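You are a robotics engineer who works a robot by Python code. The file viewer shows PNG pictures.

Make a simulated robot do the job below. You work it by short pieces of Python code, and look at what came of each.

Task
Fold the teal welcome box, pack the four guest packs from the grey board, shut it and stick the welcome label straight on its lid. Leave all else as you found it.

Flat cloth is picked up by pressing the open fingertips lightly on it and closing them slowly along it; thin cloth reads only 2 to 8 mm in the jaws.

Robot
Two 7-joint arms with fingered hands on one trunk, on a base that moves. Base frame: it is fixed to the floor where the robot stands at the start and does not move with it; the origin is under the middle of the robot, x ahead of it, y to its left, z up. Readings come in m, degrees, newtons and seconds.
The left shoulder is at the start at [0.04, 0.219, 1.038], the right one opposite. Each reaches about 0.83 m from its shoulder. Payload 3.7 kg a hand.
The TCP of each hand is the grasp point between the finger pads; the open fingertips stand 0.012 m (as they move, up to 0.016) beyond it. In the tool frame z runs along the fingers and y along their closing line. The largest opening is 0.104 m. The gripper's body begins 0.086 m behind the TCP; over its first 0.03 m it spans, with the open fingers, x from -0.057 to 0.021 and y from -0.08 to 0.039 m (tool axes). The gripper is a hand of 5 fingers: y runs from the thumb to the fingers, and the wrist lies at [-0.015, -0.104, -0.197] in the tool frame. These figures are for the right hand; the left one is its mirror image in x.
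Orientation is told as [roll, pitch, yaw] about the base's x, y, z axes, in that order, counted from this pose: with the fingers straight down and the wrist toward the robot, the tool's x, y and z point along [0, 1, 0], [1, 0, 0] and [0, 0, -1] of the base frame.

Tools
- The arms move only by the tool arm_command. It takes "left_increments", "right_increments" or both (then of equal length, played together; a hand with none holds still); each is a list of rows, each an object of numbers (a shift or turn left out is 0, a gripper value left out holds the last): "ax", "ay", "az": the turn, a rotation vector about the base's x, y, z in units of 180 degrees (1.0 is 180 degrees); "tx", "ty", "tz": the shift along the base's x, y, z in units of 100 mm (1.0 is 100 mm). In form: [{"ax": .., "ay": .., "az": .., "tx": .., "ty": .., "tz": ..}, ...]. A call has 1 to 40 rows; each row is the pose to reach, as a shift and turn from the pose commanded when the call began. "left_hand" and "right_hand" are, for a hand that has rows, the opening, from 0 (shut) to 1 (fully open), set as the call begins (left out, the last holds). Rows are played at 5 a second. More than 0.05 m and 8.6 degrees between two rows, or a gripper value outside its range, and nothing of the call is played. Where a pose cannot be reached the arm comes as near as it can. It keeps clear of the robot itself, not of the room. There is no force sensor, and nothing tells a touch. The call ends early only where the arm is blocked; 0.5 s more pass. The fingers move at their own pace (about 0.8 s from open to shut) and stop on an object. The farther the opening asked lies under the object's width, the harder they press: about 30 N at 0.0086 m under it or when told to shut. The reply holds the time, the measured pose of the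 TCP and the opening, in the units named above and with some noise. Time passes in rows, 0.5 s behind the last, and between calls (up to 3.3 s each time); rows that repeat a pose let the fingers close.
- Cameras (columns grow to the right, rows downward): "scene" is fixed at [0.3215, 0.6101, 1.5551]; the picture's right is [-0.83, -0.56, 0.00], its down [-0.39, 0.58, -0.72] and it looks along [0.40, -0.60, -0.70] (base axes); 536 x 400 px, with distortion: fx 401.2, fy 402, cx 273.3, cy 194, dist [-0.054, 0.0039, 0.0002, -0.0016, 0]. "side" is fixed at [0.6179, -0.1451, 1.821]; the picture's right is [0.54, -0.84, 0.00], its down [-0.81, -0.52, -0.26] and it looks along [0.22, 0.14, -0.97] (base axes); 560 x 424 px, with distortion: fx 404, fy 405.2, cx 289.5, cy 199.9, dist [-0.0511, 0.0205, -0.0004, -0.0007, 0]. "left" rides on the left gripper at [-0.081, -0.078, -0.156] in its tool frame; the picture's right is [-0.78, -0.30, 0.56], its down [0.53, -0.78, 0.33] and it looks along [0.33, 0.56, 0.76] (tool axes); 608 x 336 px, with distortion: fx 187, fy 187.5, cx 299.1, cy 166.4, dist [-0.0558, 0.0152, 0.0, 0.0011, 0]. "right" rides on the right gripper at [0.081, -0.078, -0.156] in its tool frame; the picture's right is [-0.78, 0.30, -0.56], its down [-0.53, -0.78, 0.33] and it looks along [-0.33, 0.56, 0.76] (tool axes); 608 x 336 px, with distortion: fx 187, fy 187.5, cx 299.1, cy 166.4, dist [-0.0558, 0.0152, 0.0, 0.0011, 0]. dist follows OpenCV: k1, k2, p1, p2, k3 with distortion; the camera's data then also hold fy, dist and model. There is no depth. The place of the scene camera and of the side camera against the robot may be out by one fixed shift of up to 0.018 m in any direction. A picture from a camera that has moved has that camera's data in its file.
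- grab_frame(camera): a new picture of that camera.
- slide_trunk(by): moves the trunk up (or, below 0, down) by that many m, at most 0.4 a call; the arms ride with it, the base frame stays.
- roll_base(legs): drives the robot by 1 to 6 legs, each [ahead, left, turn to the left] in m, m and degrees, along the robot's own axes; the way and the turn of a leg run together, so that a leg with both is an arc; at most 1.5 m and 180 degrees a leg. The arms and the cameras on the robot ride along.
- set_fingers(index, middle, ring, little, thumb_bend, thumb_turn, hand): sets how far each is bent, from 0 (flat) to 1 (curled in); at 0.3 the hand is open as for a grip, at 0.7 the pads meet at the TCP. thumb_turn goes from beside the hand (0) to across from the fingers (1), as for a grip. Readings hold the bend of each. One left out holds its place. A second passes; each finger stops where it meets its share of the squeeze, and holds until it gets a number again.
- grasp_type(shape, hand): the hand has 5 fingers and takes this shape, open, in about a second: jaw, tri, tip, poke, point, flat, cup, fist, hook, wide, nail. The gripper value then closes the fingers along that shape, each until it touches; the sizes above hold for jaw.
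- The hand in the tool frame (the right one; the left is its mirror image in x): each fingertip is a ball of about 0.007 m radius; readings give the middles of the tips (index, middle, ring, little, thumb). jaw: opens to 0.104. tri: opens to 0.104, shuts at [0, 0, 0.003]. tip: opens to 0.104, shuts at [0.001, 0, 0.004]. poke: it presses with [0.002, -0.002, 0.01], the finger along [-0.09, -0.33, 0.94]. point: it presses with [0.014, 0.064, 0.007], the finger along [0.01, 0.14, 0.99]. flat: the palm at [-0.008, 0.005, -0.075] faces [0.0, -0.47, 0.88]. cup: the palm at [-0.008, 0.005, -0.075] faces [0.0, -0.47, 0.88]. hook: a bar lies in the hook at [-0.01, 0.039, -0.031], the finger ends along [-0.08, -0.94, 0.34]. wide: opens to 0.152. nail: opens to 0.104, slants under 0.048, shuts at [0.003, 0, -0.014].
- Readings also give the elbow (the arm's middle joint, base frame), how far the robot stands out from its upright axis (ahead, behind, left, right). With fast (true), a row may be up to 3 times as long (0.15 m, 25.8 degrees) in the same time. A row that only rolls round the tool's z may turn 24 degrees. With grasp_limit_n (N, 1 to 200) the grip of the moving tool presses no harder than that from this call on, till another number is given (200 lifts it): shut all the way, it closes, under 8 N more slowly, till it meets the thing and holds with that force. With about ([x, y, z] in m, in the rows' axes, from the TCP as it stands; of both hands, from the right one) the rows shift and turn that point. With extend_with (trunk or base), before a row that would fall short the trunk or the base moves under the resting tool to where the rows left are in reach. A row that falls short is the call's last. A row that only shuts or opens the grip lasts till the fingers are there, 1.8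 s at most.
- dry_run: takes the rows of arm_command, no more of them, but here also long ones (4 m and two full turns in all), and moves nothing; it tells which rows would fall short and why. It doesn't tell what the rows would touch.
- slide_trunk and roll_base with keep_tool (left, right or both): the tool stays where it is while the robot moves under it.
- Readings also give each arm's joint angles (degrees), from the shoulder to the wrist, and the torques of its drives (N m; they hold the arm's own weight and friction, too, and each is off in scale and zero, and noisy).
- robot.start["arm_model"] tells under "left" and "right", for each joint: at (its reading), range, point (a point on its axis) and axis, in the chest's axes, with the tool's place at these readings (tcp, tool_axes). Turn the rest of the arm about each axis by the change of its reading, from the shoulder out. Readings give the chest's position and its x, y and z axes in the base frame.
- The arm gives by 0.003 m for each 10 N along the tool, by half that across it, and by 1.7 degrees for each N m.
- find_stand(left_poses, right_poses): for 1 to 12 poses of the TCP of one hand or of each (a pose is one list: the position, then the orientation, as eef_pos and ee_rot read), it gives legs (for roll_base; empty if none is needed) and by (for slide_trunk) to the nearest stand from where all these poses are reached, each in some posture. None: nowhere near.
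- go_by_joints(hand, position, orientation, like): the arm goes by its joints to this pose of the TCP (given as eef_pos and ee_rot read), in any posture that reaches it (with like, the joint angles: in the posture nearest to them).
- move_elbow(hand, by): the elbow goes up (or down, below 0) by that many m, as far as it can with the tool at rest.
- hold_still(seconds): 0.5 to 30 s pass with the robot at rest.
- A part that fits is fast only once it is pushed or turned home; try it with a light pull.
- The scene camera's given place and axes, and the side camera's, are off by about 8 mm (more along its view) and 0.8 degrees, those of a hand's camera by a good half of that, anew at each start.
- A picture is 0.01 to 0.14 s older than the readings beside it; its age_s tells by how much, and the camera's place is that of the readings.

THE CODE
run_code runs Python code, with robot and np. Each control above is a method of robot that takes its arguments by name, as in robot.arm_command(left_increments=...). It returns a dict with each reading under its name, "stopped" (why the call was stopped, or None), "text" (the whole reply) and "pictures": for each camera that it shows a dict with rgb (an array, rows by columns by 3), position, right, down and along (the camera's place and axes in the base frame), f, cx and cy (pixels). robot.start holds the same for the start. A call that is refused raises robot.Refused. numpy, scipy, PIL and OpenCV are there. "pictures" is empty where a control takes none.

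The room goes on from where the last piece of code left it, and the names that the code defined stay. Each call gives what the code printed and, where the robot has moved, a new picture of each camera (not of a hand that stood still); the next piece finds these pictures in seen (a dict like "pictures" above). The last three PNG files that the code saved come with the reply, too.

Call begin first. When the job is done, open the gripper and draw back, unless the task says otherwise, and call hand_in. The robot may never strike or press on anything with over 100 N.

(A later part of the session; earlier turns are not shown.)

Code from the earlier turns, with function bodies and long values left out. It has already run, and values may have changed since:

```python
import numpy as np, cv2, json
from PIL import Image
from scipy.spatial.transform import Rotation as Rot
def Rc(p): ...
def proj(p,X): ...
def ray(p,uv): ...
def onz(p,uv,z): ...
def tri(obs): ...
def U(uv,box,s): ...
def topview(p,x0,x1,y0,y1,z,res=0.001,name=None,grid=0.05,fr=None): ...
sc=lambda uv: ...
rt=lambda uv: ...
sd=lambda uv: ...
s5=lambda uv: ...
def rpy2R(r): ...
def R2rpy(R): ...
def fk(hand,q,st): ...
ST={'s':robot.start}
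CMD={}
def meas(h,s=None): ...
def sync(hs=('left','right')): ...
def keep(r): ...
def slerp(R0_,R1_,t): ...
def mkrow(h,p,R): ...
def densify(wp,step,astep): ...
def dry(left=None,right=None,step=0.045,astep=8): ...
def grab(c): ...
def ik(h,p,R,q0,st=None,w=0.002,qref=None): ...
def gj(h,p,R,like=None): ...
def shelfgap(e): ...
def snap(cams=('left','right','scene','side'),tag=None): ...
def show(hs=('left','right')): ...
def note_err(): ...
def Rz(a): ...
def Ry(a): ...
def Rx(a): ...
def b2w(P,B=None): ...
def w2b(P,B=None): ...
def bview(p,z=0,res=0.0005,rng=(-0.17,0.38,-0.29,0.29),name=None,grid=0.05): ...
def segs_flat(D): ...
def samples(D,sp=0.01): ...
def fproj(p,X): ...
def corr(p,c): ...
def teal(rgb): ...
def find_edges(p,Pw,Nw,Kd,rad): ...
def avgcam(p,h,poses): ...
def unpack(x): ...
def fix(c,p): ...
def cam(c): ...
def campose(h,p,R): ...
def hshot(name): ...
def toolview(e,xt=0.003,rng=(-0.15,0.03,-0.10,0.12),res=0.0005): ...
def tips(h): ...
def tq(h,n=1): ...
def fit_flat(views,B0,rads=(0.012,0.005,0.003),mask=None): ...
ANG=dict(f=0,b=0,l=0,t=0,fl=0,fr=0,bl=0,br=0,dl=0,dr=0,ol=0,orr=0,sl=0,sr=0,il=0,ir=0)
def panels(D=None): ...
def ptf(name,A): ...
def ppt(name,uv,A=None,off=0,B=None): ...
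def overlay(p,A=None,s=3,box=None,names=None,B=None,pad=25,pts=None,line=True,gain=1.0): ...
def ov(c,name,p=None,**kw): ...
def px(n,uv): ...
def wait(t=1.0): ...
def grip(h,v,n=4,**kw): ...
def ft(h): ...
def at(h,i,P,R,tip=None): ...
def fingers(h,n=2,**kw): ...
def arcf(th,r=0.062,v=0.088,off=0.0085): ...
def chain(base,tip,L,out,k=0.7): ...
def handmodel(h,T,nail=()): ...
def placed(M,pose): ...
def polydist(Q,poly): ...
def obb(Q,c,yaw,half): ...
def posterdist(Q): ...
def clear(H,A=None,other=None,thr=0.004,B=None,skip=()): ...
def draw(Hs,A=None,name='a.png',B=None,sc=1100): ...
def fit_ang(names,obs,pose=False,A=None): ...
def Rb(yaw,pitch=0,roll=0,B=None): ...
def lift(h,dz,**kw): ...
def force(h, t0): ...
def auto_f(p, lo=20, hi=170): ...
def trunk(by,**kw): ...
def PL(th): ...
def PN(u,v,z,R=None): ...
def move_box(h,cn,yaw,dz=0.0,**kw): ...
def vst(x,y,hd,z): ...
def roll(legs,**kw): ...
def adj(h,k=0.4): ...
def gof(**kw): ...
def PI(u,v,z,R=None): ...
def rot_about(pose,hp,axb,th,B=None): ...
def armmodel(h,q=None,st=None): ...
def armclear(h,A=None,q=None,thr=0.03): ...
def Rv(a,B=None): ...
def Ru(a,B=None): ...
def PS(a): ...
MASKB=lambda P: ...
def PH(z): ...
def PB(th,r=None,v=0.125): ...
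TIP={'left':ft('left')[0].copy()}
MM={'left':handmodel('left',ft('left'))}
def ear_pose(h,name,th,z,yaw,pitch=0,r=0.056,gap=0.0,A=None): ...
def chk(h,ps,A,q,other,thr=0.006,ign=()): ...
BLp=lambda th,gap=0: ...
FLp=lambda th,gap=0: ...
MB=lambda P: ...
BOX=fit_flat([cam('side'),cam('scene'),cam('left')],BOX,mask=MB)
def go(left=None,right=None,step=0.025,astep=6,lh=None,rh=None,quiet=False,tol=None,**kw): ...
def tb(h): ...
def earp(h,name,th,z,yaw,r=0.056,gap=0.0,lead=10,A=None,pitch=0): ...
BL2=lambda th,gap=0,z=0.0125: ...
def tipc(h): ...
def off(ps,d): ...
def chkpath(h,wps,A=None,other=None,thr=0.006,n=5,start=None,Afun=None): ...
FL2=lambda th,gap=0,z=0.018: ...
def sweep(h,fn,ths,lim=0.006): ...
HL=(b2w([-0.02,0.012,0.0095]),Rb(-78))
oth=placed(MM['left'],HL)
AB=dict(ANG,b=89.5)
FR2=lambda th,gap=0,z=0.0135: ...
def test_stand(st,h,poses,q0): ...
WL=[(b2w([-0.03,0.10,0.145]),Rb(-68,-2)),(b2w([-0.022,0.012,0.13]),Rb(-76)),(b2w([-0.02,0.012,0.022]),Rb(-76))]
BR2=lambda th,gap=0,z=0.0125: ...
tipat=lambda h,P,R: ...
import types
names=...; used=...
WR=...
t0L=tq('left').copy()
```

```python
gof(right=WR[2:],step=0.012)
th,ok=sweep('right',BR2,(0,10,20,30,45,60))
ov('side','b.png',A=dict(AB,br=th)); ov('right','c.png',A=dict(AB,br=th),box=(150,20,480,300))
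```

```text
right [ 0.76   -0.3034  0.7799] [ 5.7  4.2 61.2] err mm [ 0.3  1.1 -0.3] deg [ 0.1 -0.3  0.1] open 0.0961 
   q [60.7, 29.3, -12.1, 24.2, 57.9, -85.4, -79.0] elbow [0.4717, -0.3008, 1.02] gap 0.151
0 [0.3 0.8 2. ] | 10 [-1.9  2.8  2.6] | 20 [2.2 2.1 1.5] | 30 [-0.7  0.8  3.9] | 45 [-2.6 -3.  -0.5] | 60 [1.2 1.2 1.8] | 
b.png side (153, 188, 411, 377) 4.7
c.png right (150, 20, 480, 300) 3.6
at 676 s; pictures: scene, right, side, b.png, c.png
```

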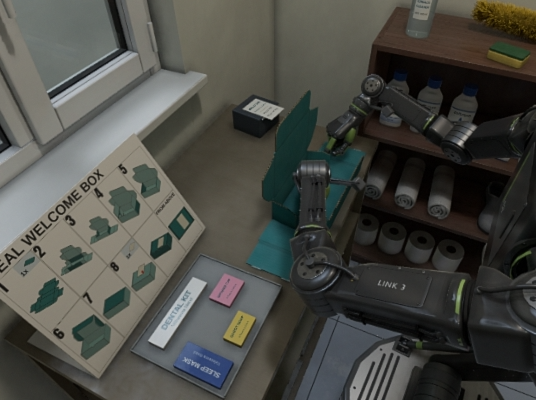

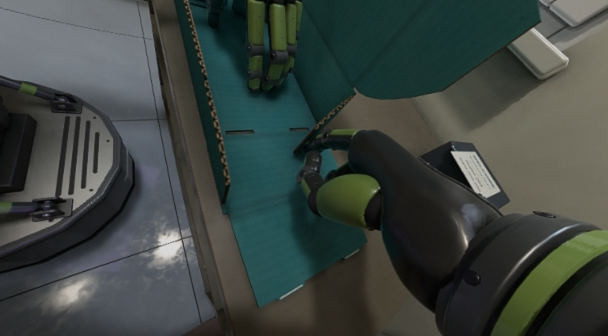

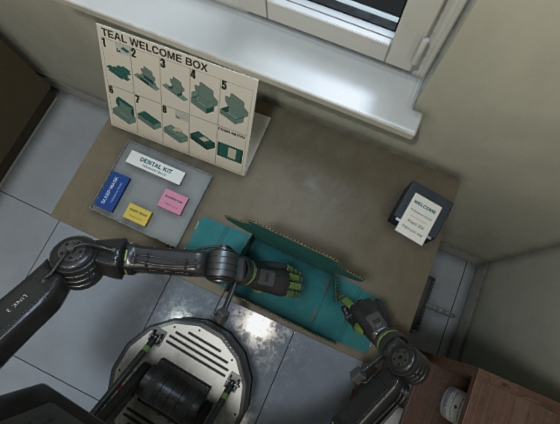

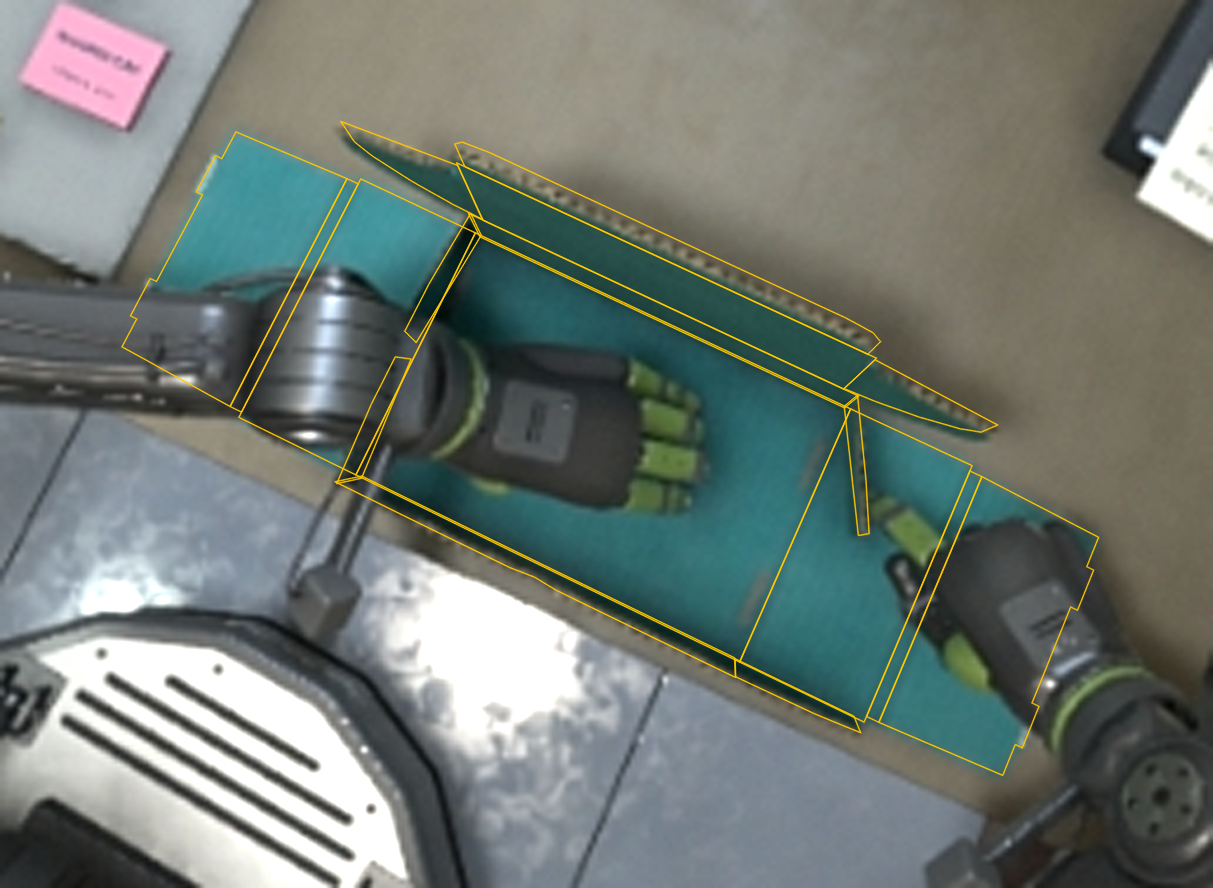

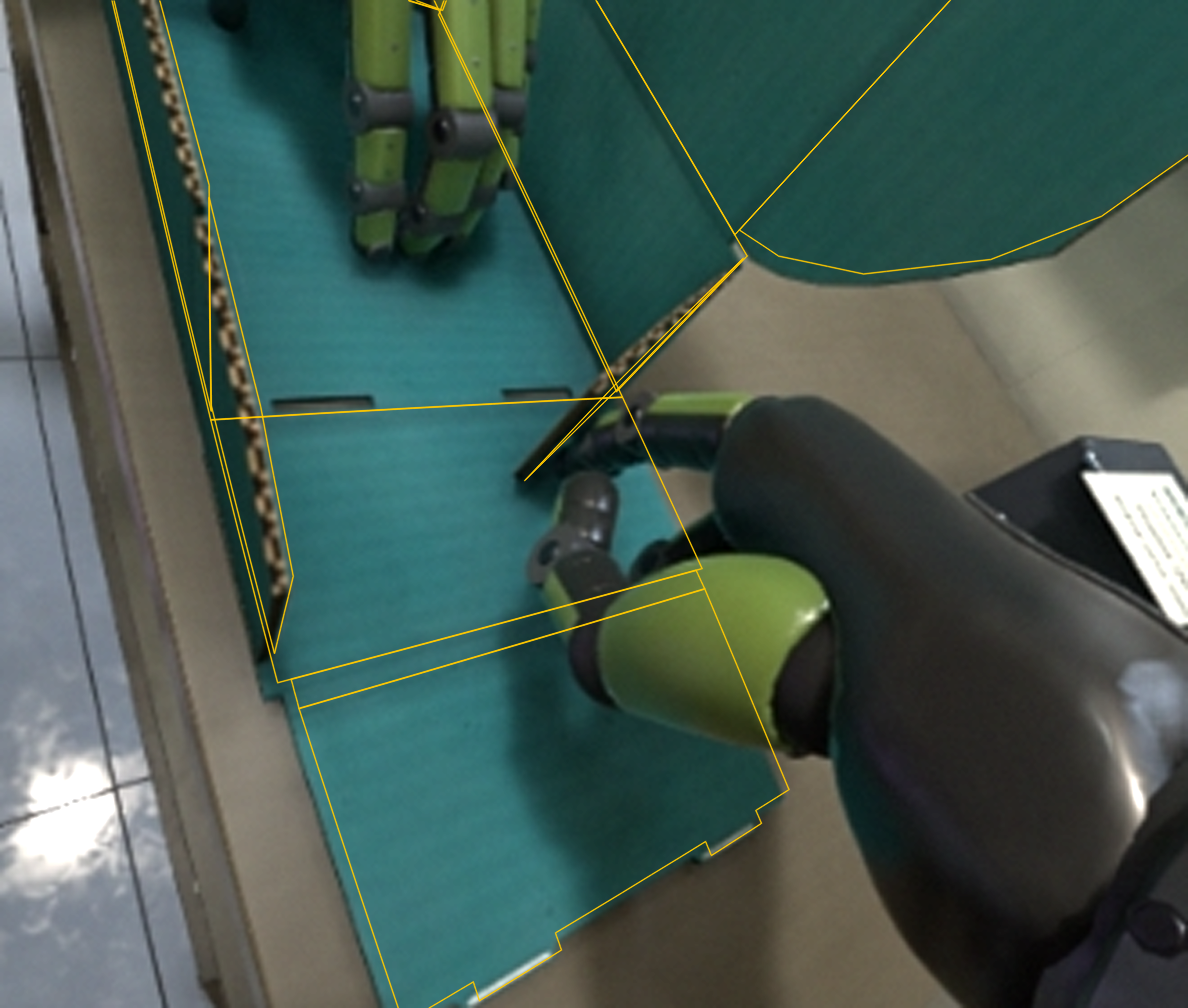

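```python
th,ok=sweep('right',BR2,(75,90,105,115,124),lim=0.007)
go(right=[BR2(t) for t in (110,95,80,70)],step=0.01,quiet=True); show(['right'])
ANG.update(br=86)
ov('side','b.png'); ov('right','c.png',box=(150,20,480,300))
AF=dict(ANG,f=85.5)
WR=[off(CMD['right'],[0,-0.02,0.01]),off(CMD['right'],[-0.03,-0.025,0.08]),off(FR2(0,0.018),[0,-0.005,0.075]),FR2(0,0.018)]
chkpath('right',WR,other=placed(MM['left'],HL),thr=0.02)
```

```text
75 [1.4 2.3 2.2] | 90 [-0.8  1.8  1.2] | 105 [-0.1 -1.2  1.3] | 115 [0.2 1.1 2.1] | 124 [-1.4 -0.3  0.1] | 
right [ 0.6814 -0.2798  0.7738] [ 5.9 -3.3 55.8] err mm [-0.7 -0.2  1.2] deg [ 0.1 -0.1  0. ] open 0.0959 
   q [27.8, 34.8, 1.9, 70.4, 68.2, -87.6, -59.0] elbow [0.3568, -0.3413, 0.917] gap 0.132
b.png side (153, 186, 411, 377) 4.7
c.png right (150, 20, 480, 300) 3.6
0 [30, 36, 2, 67, 69, -89, -61] {'idx2:br': 19.3, 'idxT:br': 19.3, 'idxT:orr': 7.1, 'idxT:table': 9.3} ik 0.0 0.124
1 [28, 41, 7, 80, 73, -97, -52] {} ik 0.0 0.104
2 [-5, 35, 33, 114, 68, -91, -43] {'idxT:fr': 18.6} ik 0.0 0.138
3 [-9, 29, 30, 108, 64, -82, -52] {'idxT:fr': 11.9, 'idx2:fr': 11.9, 'idx1:fr': 18.3, 'idxT:table': 7.9} ik 0.0 0.169
at 686 s; pictures: scene, right, side, b.png, c.png
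```

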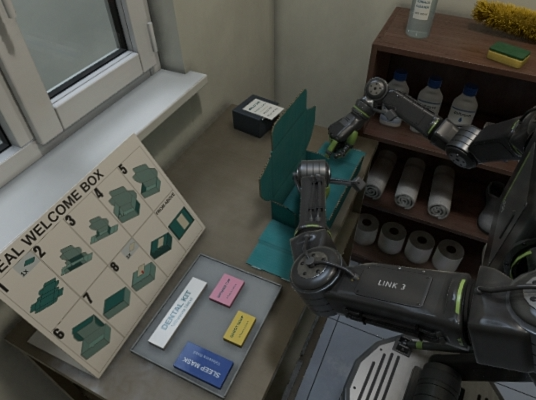

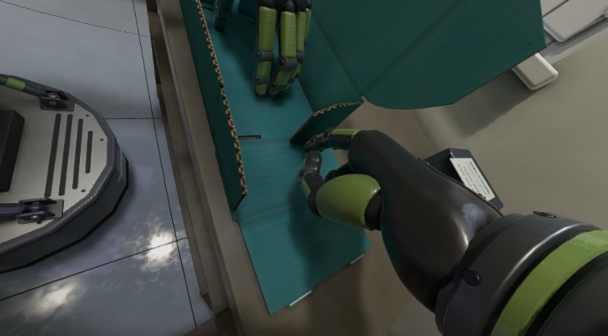

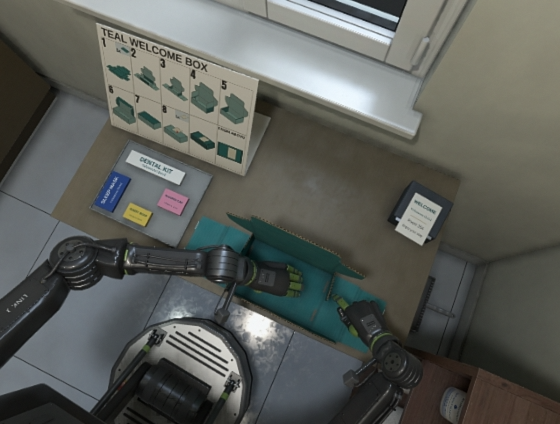

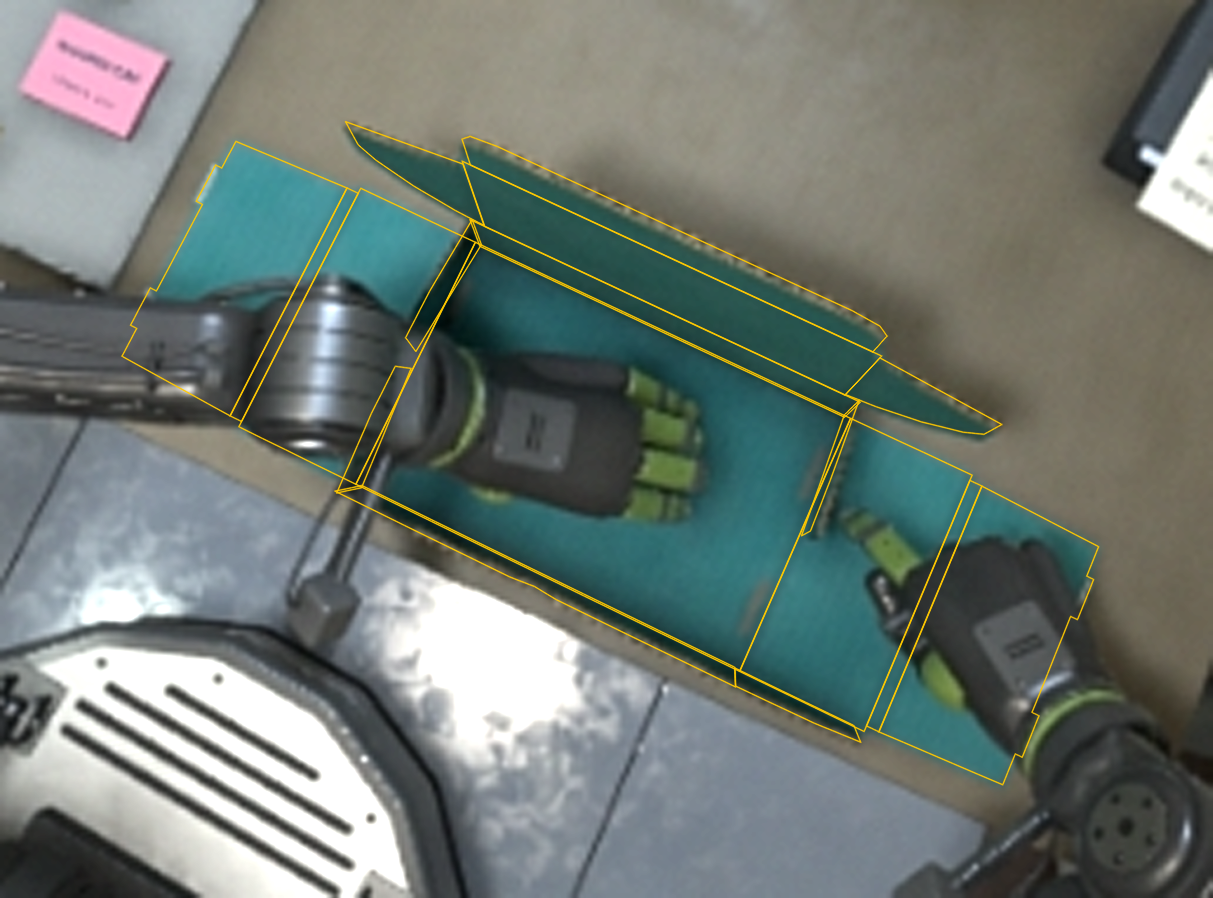

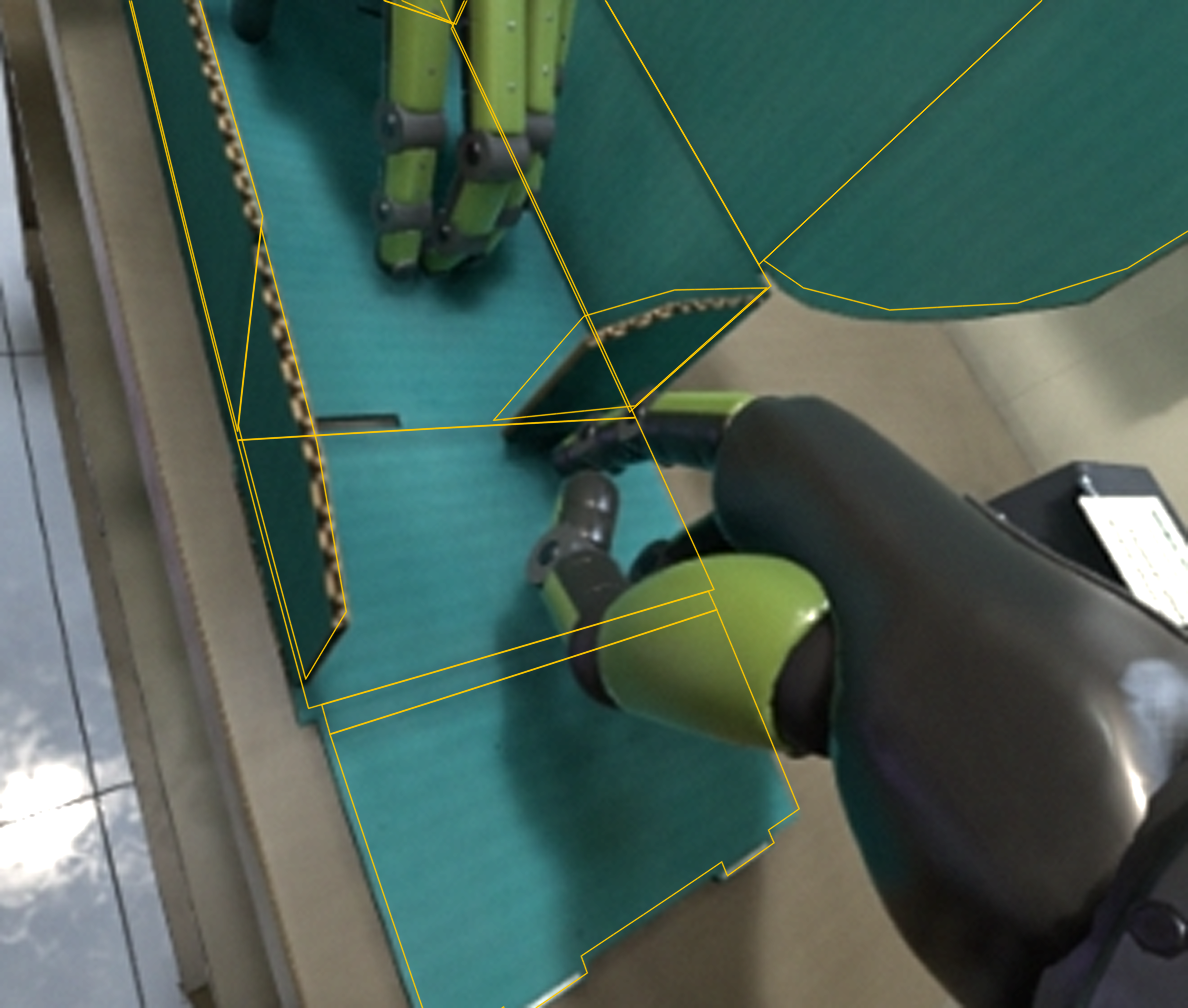

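```python
go(right=[BR2(t) for t in (85,100,112,122,132)],step=0.007,quiet=True)
go(right=[BR2(t) for t in (118,104,88,74)],step=0.01,quiet=True)
WR=[off(CMD['right'],[0,-0.02,0.01]),off(CMD['right'],[-0.03,-0.025,0.08]),off(FR2(0,0.018),[0,-0.005,0.075]),FR2(0,0.018,0.016)]
gof(right=WR[:2]); gof(right=WR[2]); gof(right=WR[3],step=0.015)
th,ok=sweep('right',FR2,(0,12,24,36,48,60),lim=0.007); show(['right'])
ov('side','b.png',A=dict(AF,fr=th)); ov('right','c.png',A=dict(AF,fr=th),box=(150,20,480,300))
```

```text
right [ 0.65   -0.3035  0.8539] [ 5.4 -3.2 55.6] err mm [-3.5  1.7  1.3] deg [-0.   0.1 -0.2] open 0.0959 
   q [26.1, 41.7, 6.7, 82.8, 74.2, -96.0, -50.0] elbow [0.3457, -0.3749, 0.9342] gap 0.101
right [ 0.5518 -0.3235  0.8459] [-4.2 -5.5 43.2] err mm [-0.4 -1.3  0.1] deg [-0.2 -0.2  0.1] open 0.0959 
   q [-6.9, 37.2, 32.3, 114.7, 69.8, -88.2, -41.5] elbow [0.207, -0.3699, 0.8964] gap 0.131
right [ 0.5527 -0.3165  0.7743] [-4.1 -5.5 43.2] err mm [1.4 0.8 1. ] deg [-0.2 -0.1  0.1] open 0.0959 
   q [-10.1, 31.3, 28.6, 109.2, 65.1, -80.7, -50.0] elbow [0.1904, -0.3469, 0.8699] gap 0.157
0 [-0.8  0.8 -0.7] | 12 [-0.9 -0.1 -1.6] | 24 [1.1 2.2 0.4] | 36 [ 1.8  0.7 -0.7] | 48 [ 2.2  0.4 -0.7] | 60 [-0.1  2.2  0.9] | 
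right [ 0.6335 -0.2938  0.7758] [ 0.9 -4.9 59.7] err mm [-0.5  1.8 -0.1] deg [0.1 0.1 0.3] open 0.0 
   q [15.0, 36.9, 10.2, 84.3, 71.5, -88.3, -62.0] elbow [0.3049, -0.3584, 0.8984] gap 0.125
b.png side (153, 186, 411, 377) 4.7
c.png right (150, 20, 480, 300) 3.6
at 707 s; pictures: scene, right, left, side, b.png, c.png
```

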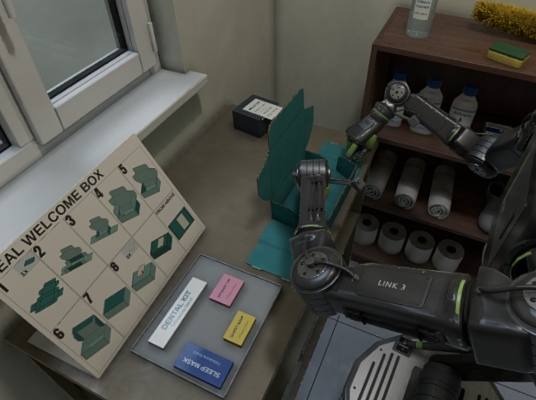

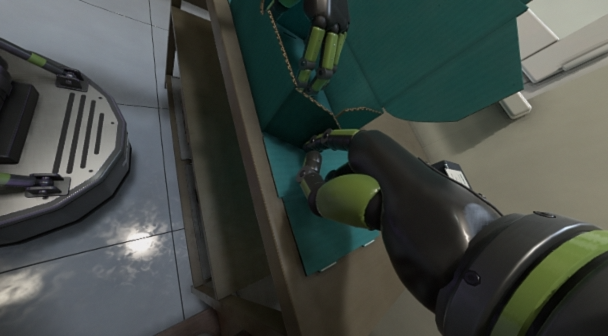

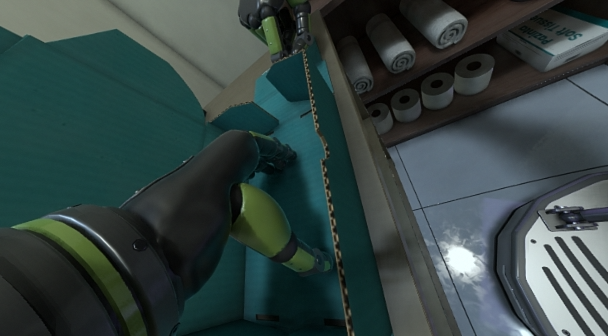

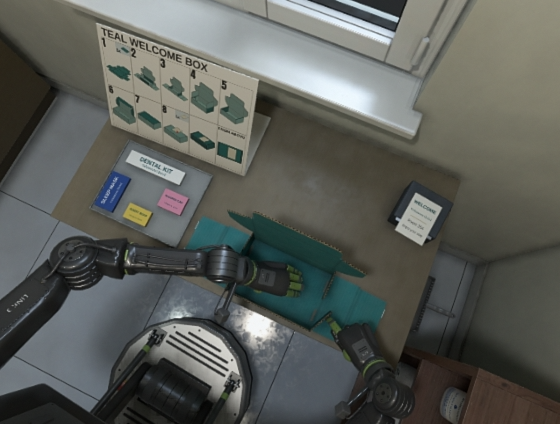

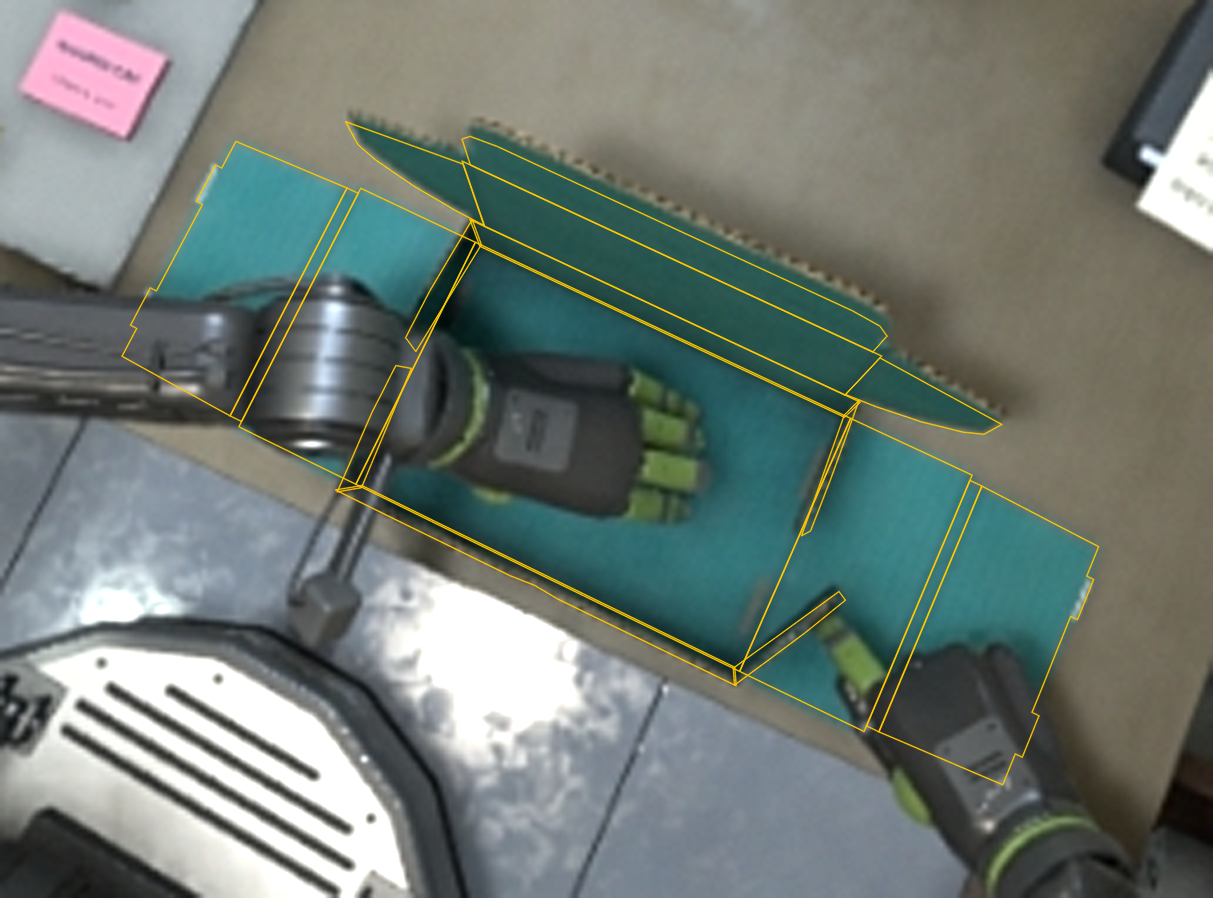

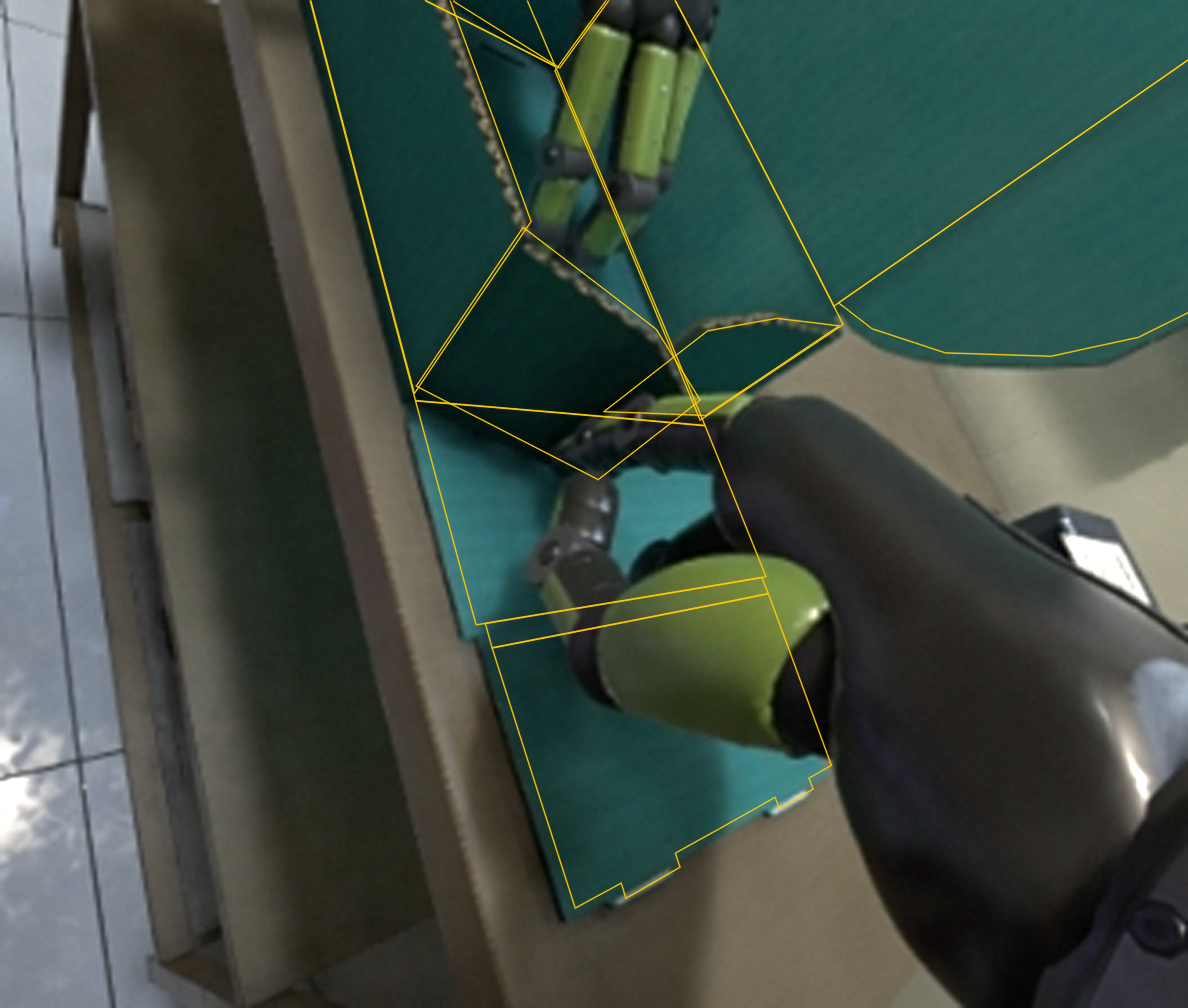

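```python
th,ok=sweep('right',FR2,(75,90,105,118,131),lim=0.007)
go(right=[FR2(t) for t in (118,104,88,72)],step=0.01,quiet=True)
gof(right=[off(CMD['right'],[0,-0.015,0.02]),off(CMD['right'],[-0.06,-0.01,0.11])])
ANG.update(br=89,fr=87,b=86.5,f=84)
ov('side','b.png'); p=ov('left','c.png',box=(150,0,480,300))
p=cam('scene'); im=cv2.resize(np.ascontiguousarray(p['rgb'][130:380,0:210]),None,fx=5,fy=5,interpolation=cv2.INTER_CUBIC); Image.fromarray(np.clip(im*1.3,0,255).astype(np.uint8)).save('a.png')
```

```text
75 [0.4 1.1 1.1] | 90 [0.7 1.5 0.4] | 105 [ 2.7  1.7 -1.2] | 118 [1.5 1.4 1.7] | 131 [0.6 0.9 1.1] | 
right [ 0.585  -0.3039  0.8866] [ 1.4 -4.9 63.4] err mm [0.  0.5 0.4] deg [-0. -0.  0.] open 0.0961 
   q [13.3, 46.6, 16.9, 99.1, 84.2, -99.4, -50.2] elbow [0.292, -0.3974, 0.9325] gap 0.089
b.png side (153, 184, 411, 377) 4.7
c.png left (150, 0, 480, 300) 3.3
at 719 s; pictures: scene, right, side, b.png, c.png, a.png
```

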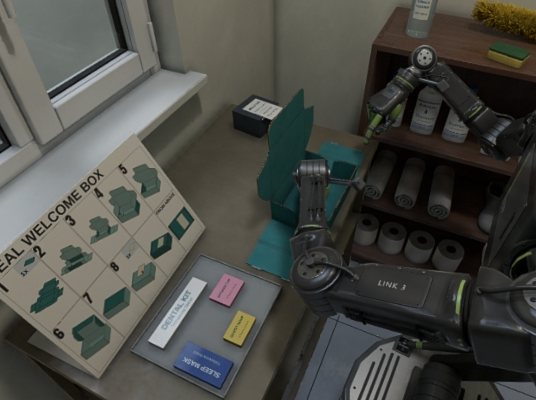

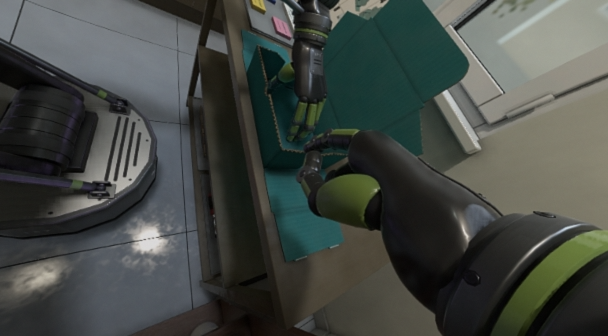

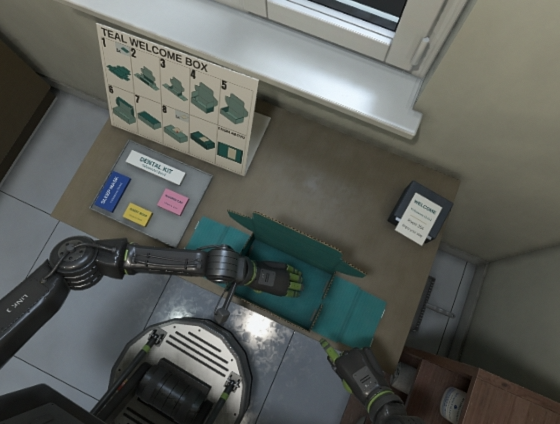

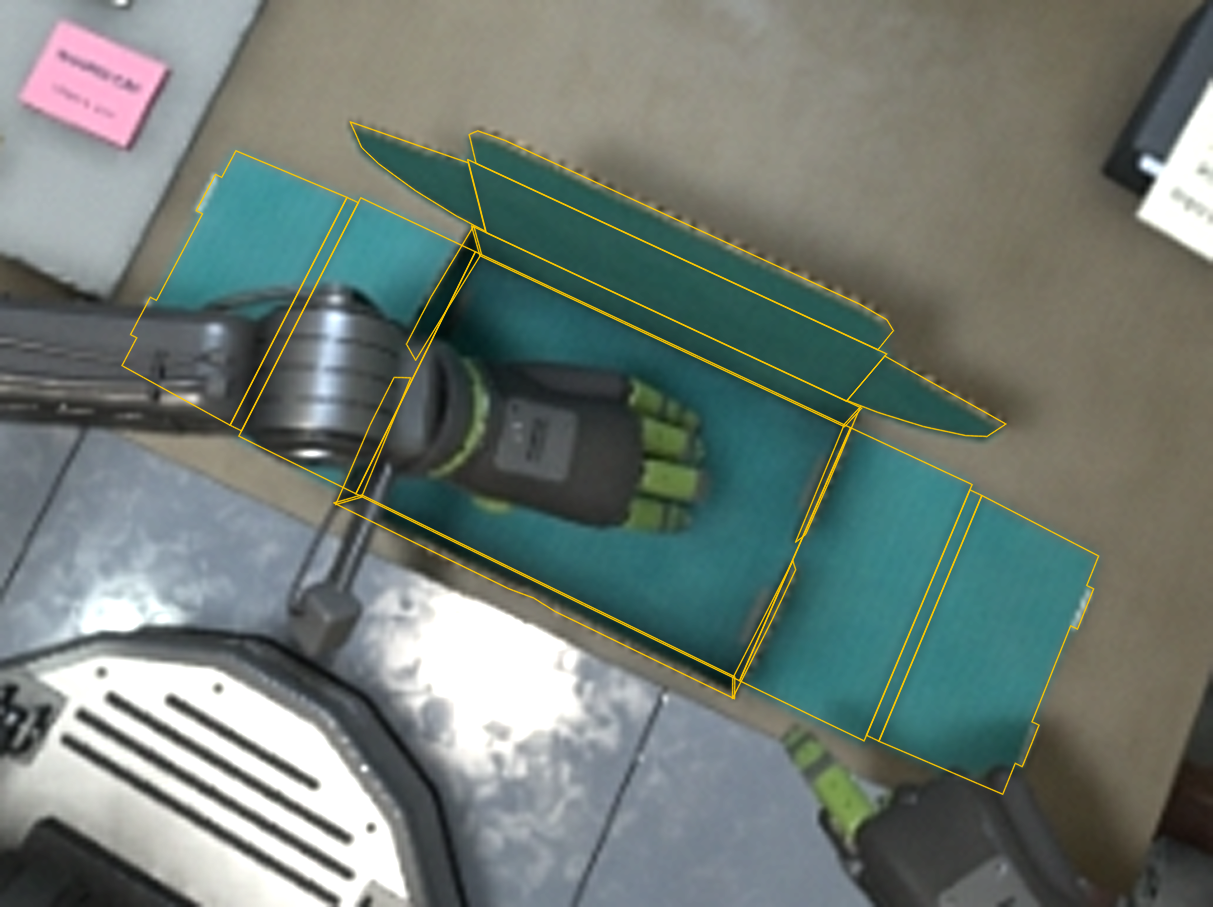

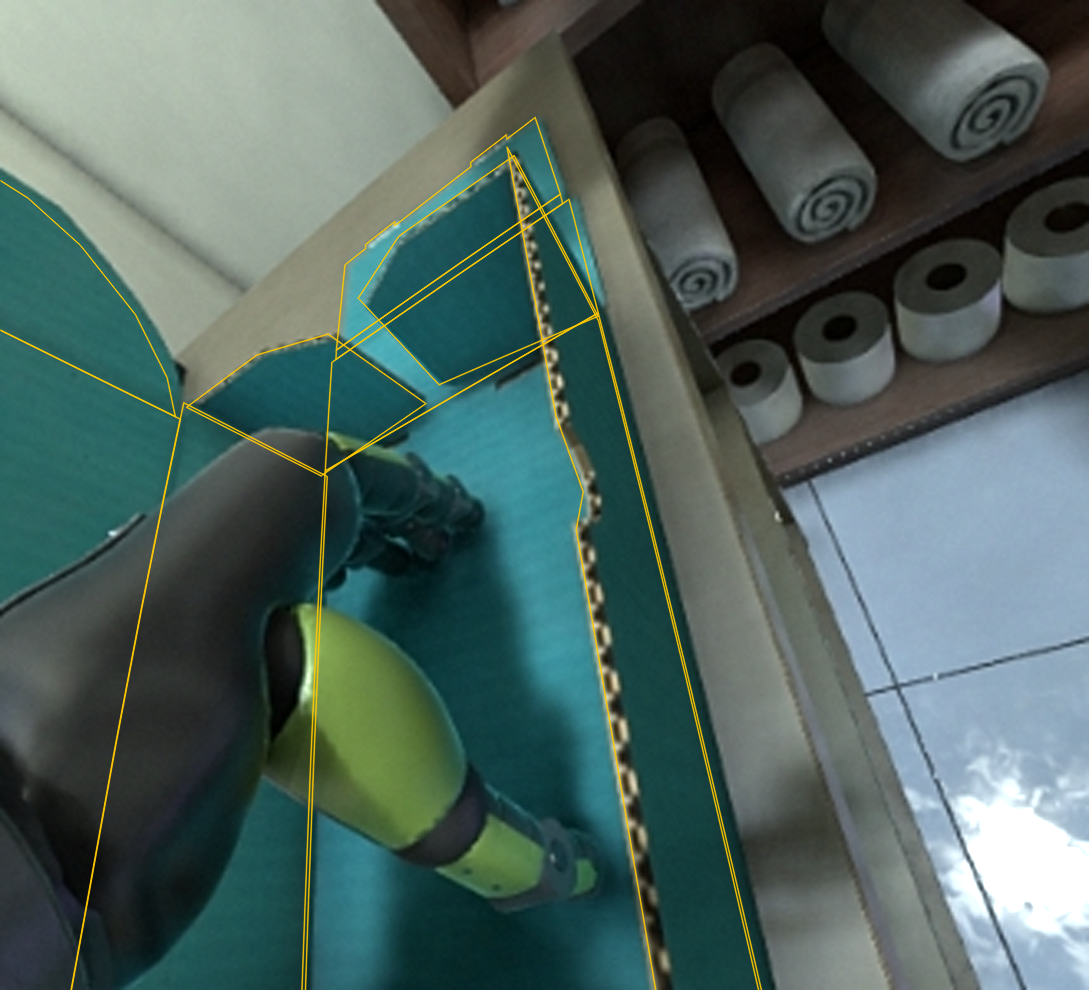

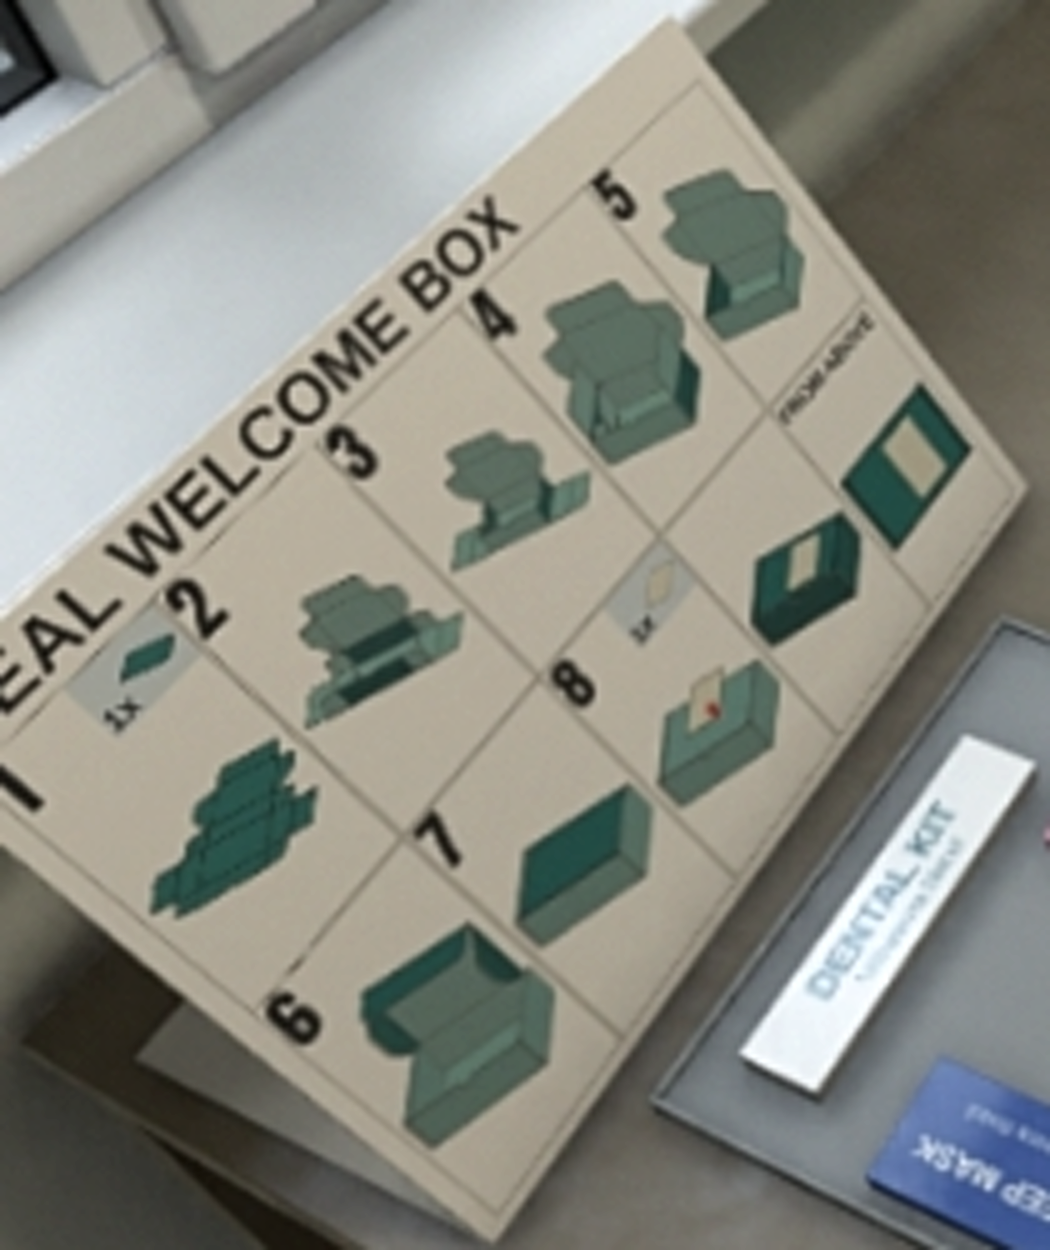

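```python
go(left=(b2w([-0.02,0.012,0.016]),Rb(-76)),step=0.007,quiet=True); adj('left')
print(ft('left').round(4))
MM['left']=handmodel('left',ft('left'))
def tiltu(R,a): return Rot.from_rotvec(Rz(BOX['yaw'])@np.array([0,1.,0])*np.radians(a)).as_matrix()@R   # +a: tips lead toward the robot
for yaw,tl in [(-87,0),(-87,6),(-87,10),(-84,8)]:
    Rd=tiltu(Rb(yaw),tl); ps=(b2w([-0.0625,0.0,0.016]),Rd)
    q,c_,e=chk('left',ps,ANG,np.array(ST['s']['left_joint angles']),None,thr=0.008); print(yaw,tl,np.round(q),c_,e)
```

```text
[[-0.0059  0.0582  0.002 ]
 [ 0.0107  0.0559  0.0055]
 [ 0.0267  0.0582  0.001 ]
 [ 0.0431  0.0559 -0.0178]
 [-0.0009 -0.0587  0.0012]]
-87 0 [ 64.   0. -84.  71.  74. -51. -17.] {'idxT:base': 7.0, 'midT:base': 3.5, 'thT:base': 7.8, 'idx1:f': 2.2, 'idx2:f': 2.0, 'idxT:f': 1.5, 'th1:f': -5.1, 'th2:f': -2.1, 'thT:f': -1.9, 'midT:table': 5.7} (np.float64(0.0), '')
-87 6 [ 63.  -1. -80.  66.  80. -55. -23.] {'idxT:base': 7.3, 'midT:base': 2.1, 'rngT:base': 4.9, 'idx1:f': 6.5, 'idx2:f': 3.3, 'idxT:f': 1.3, 'th1:f': 0.5, 'th2:f': 0.2, 'thT:f': 0.2, 'midT:table': 4.3, 'rngT:table': 7.1} (np.float64(0.0), '')
-87 10 [ 62.  -3. -78.  61.  84. -58. -26.] {'idxT:base': 7.5, 'midT:base': 1.2, 'rngT:base': 2.9, 'idx2:f': 4.1, 'idxT:f': 1.2, 'th1:f': 4.2, 'th2:f': 1.6, 'thT:f': 0.4, 'midT:table': 3.4, 'rngT:table': 5.1} (np.float64(0.0), '')
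-84 8 [ 63.  -1. -80.  65.  80. -55. -19.] {'idxT:base': 7.0, 'midT:base': 1.3, 'rngT:base': 3.5, 'idx2:f': 6.8, 'idxT:f': 4.3, 'th1:f': -0.1, 'th2:f': -2.0, 'thT:f': -2.6, 'midT:table': 3.5, 'rngT:table': 5.7} (np.float64(0.0), '')
at 722 s; pictures: scene, left, side
```

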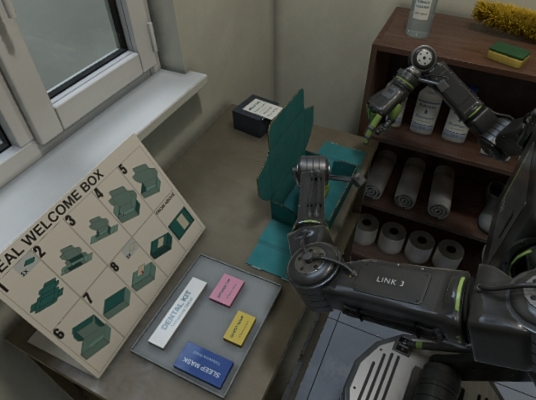

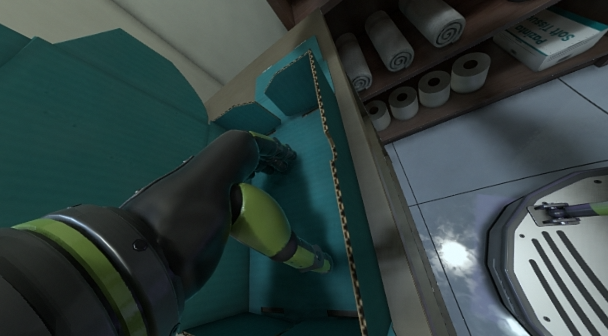

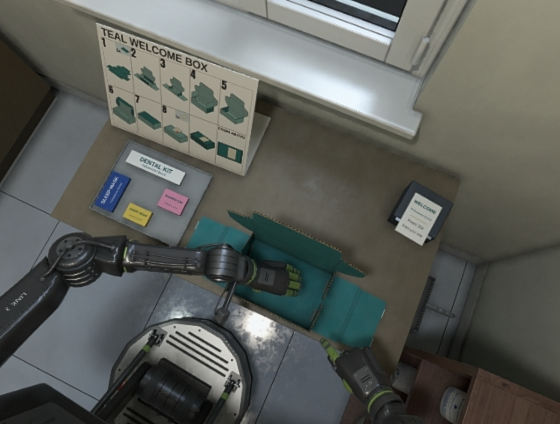

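```python
nT=np.array([0.9873,0.1586]); Rd=tiltu(Rb(-87.7),9)
gof(left=[(b2w([-0.035,0.0,0.021]),tiltu(Rb(-84),5)),(b2w([-0.057,0.0,0.019]),Rd)],step=0.01,quiet=True)
go(left=(b2w([-0.063,0.0,0.019]),Rd),step=0.004,quiet=True)
cn=BOX['c']+nT*(0.592-nT@BOX['c'])
move_box('left',cn,9.1,step=0.005)
go(left=(b2w([-0.04,0.0,0.025]),tiltu(Rb(-84),4)),step=0.008,quiet=True); adj('left')
ov('side','b.png'); ov('scene','a.png'); ov('right','c.png')
```

```text
left [ 0.5524 -0.1039  0.7835] [ -9.    0.2 -78.6] err mm [-0.2  0.3  0.1] deg [-0.2 -0.   0. ] open 0.0963 
   q [68.3, 1.9, -90.8, 77.2, 83.8, -48.4, -9.6] elbow [0.4713, 0.28, 1.0193] 
b.png side (143, 206, 404, 395) 4.6
a.png scene (241, 66, 404, 317) 4.0
c.png right (193, 0, 484, 295) 3.4
at 731 s; pictures: scene, left, side, b.png, a.png, c.png
```

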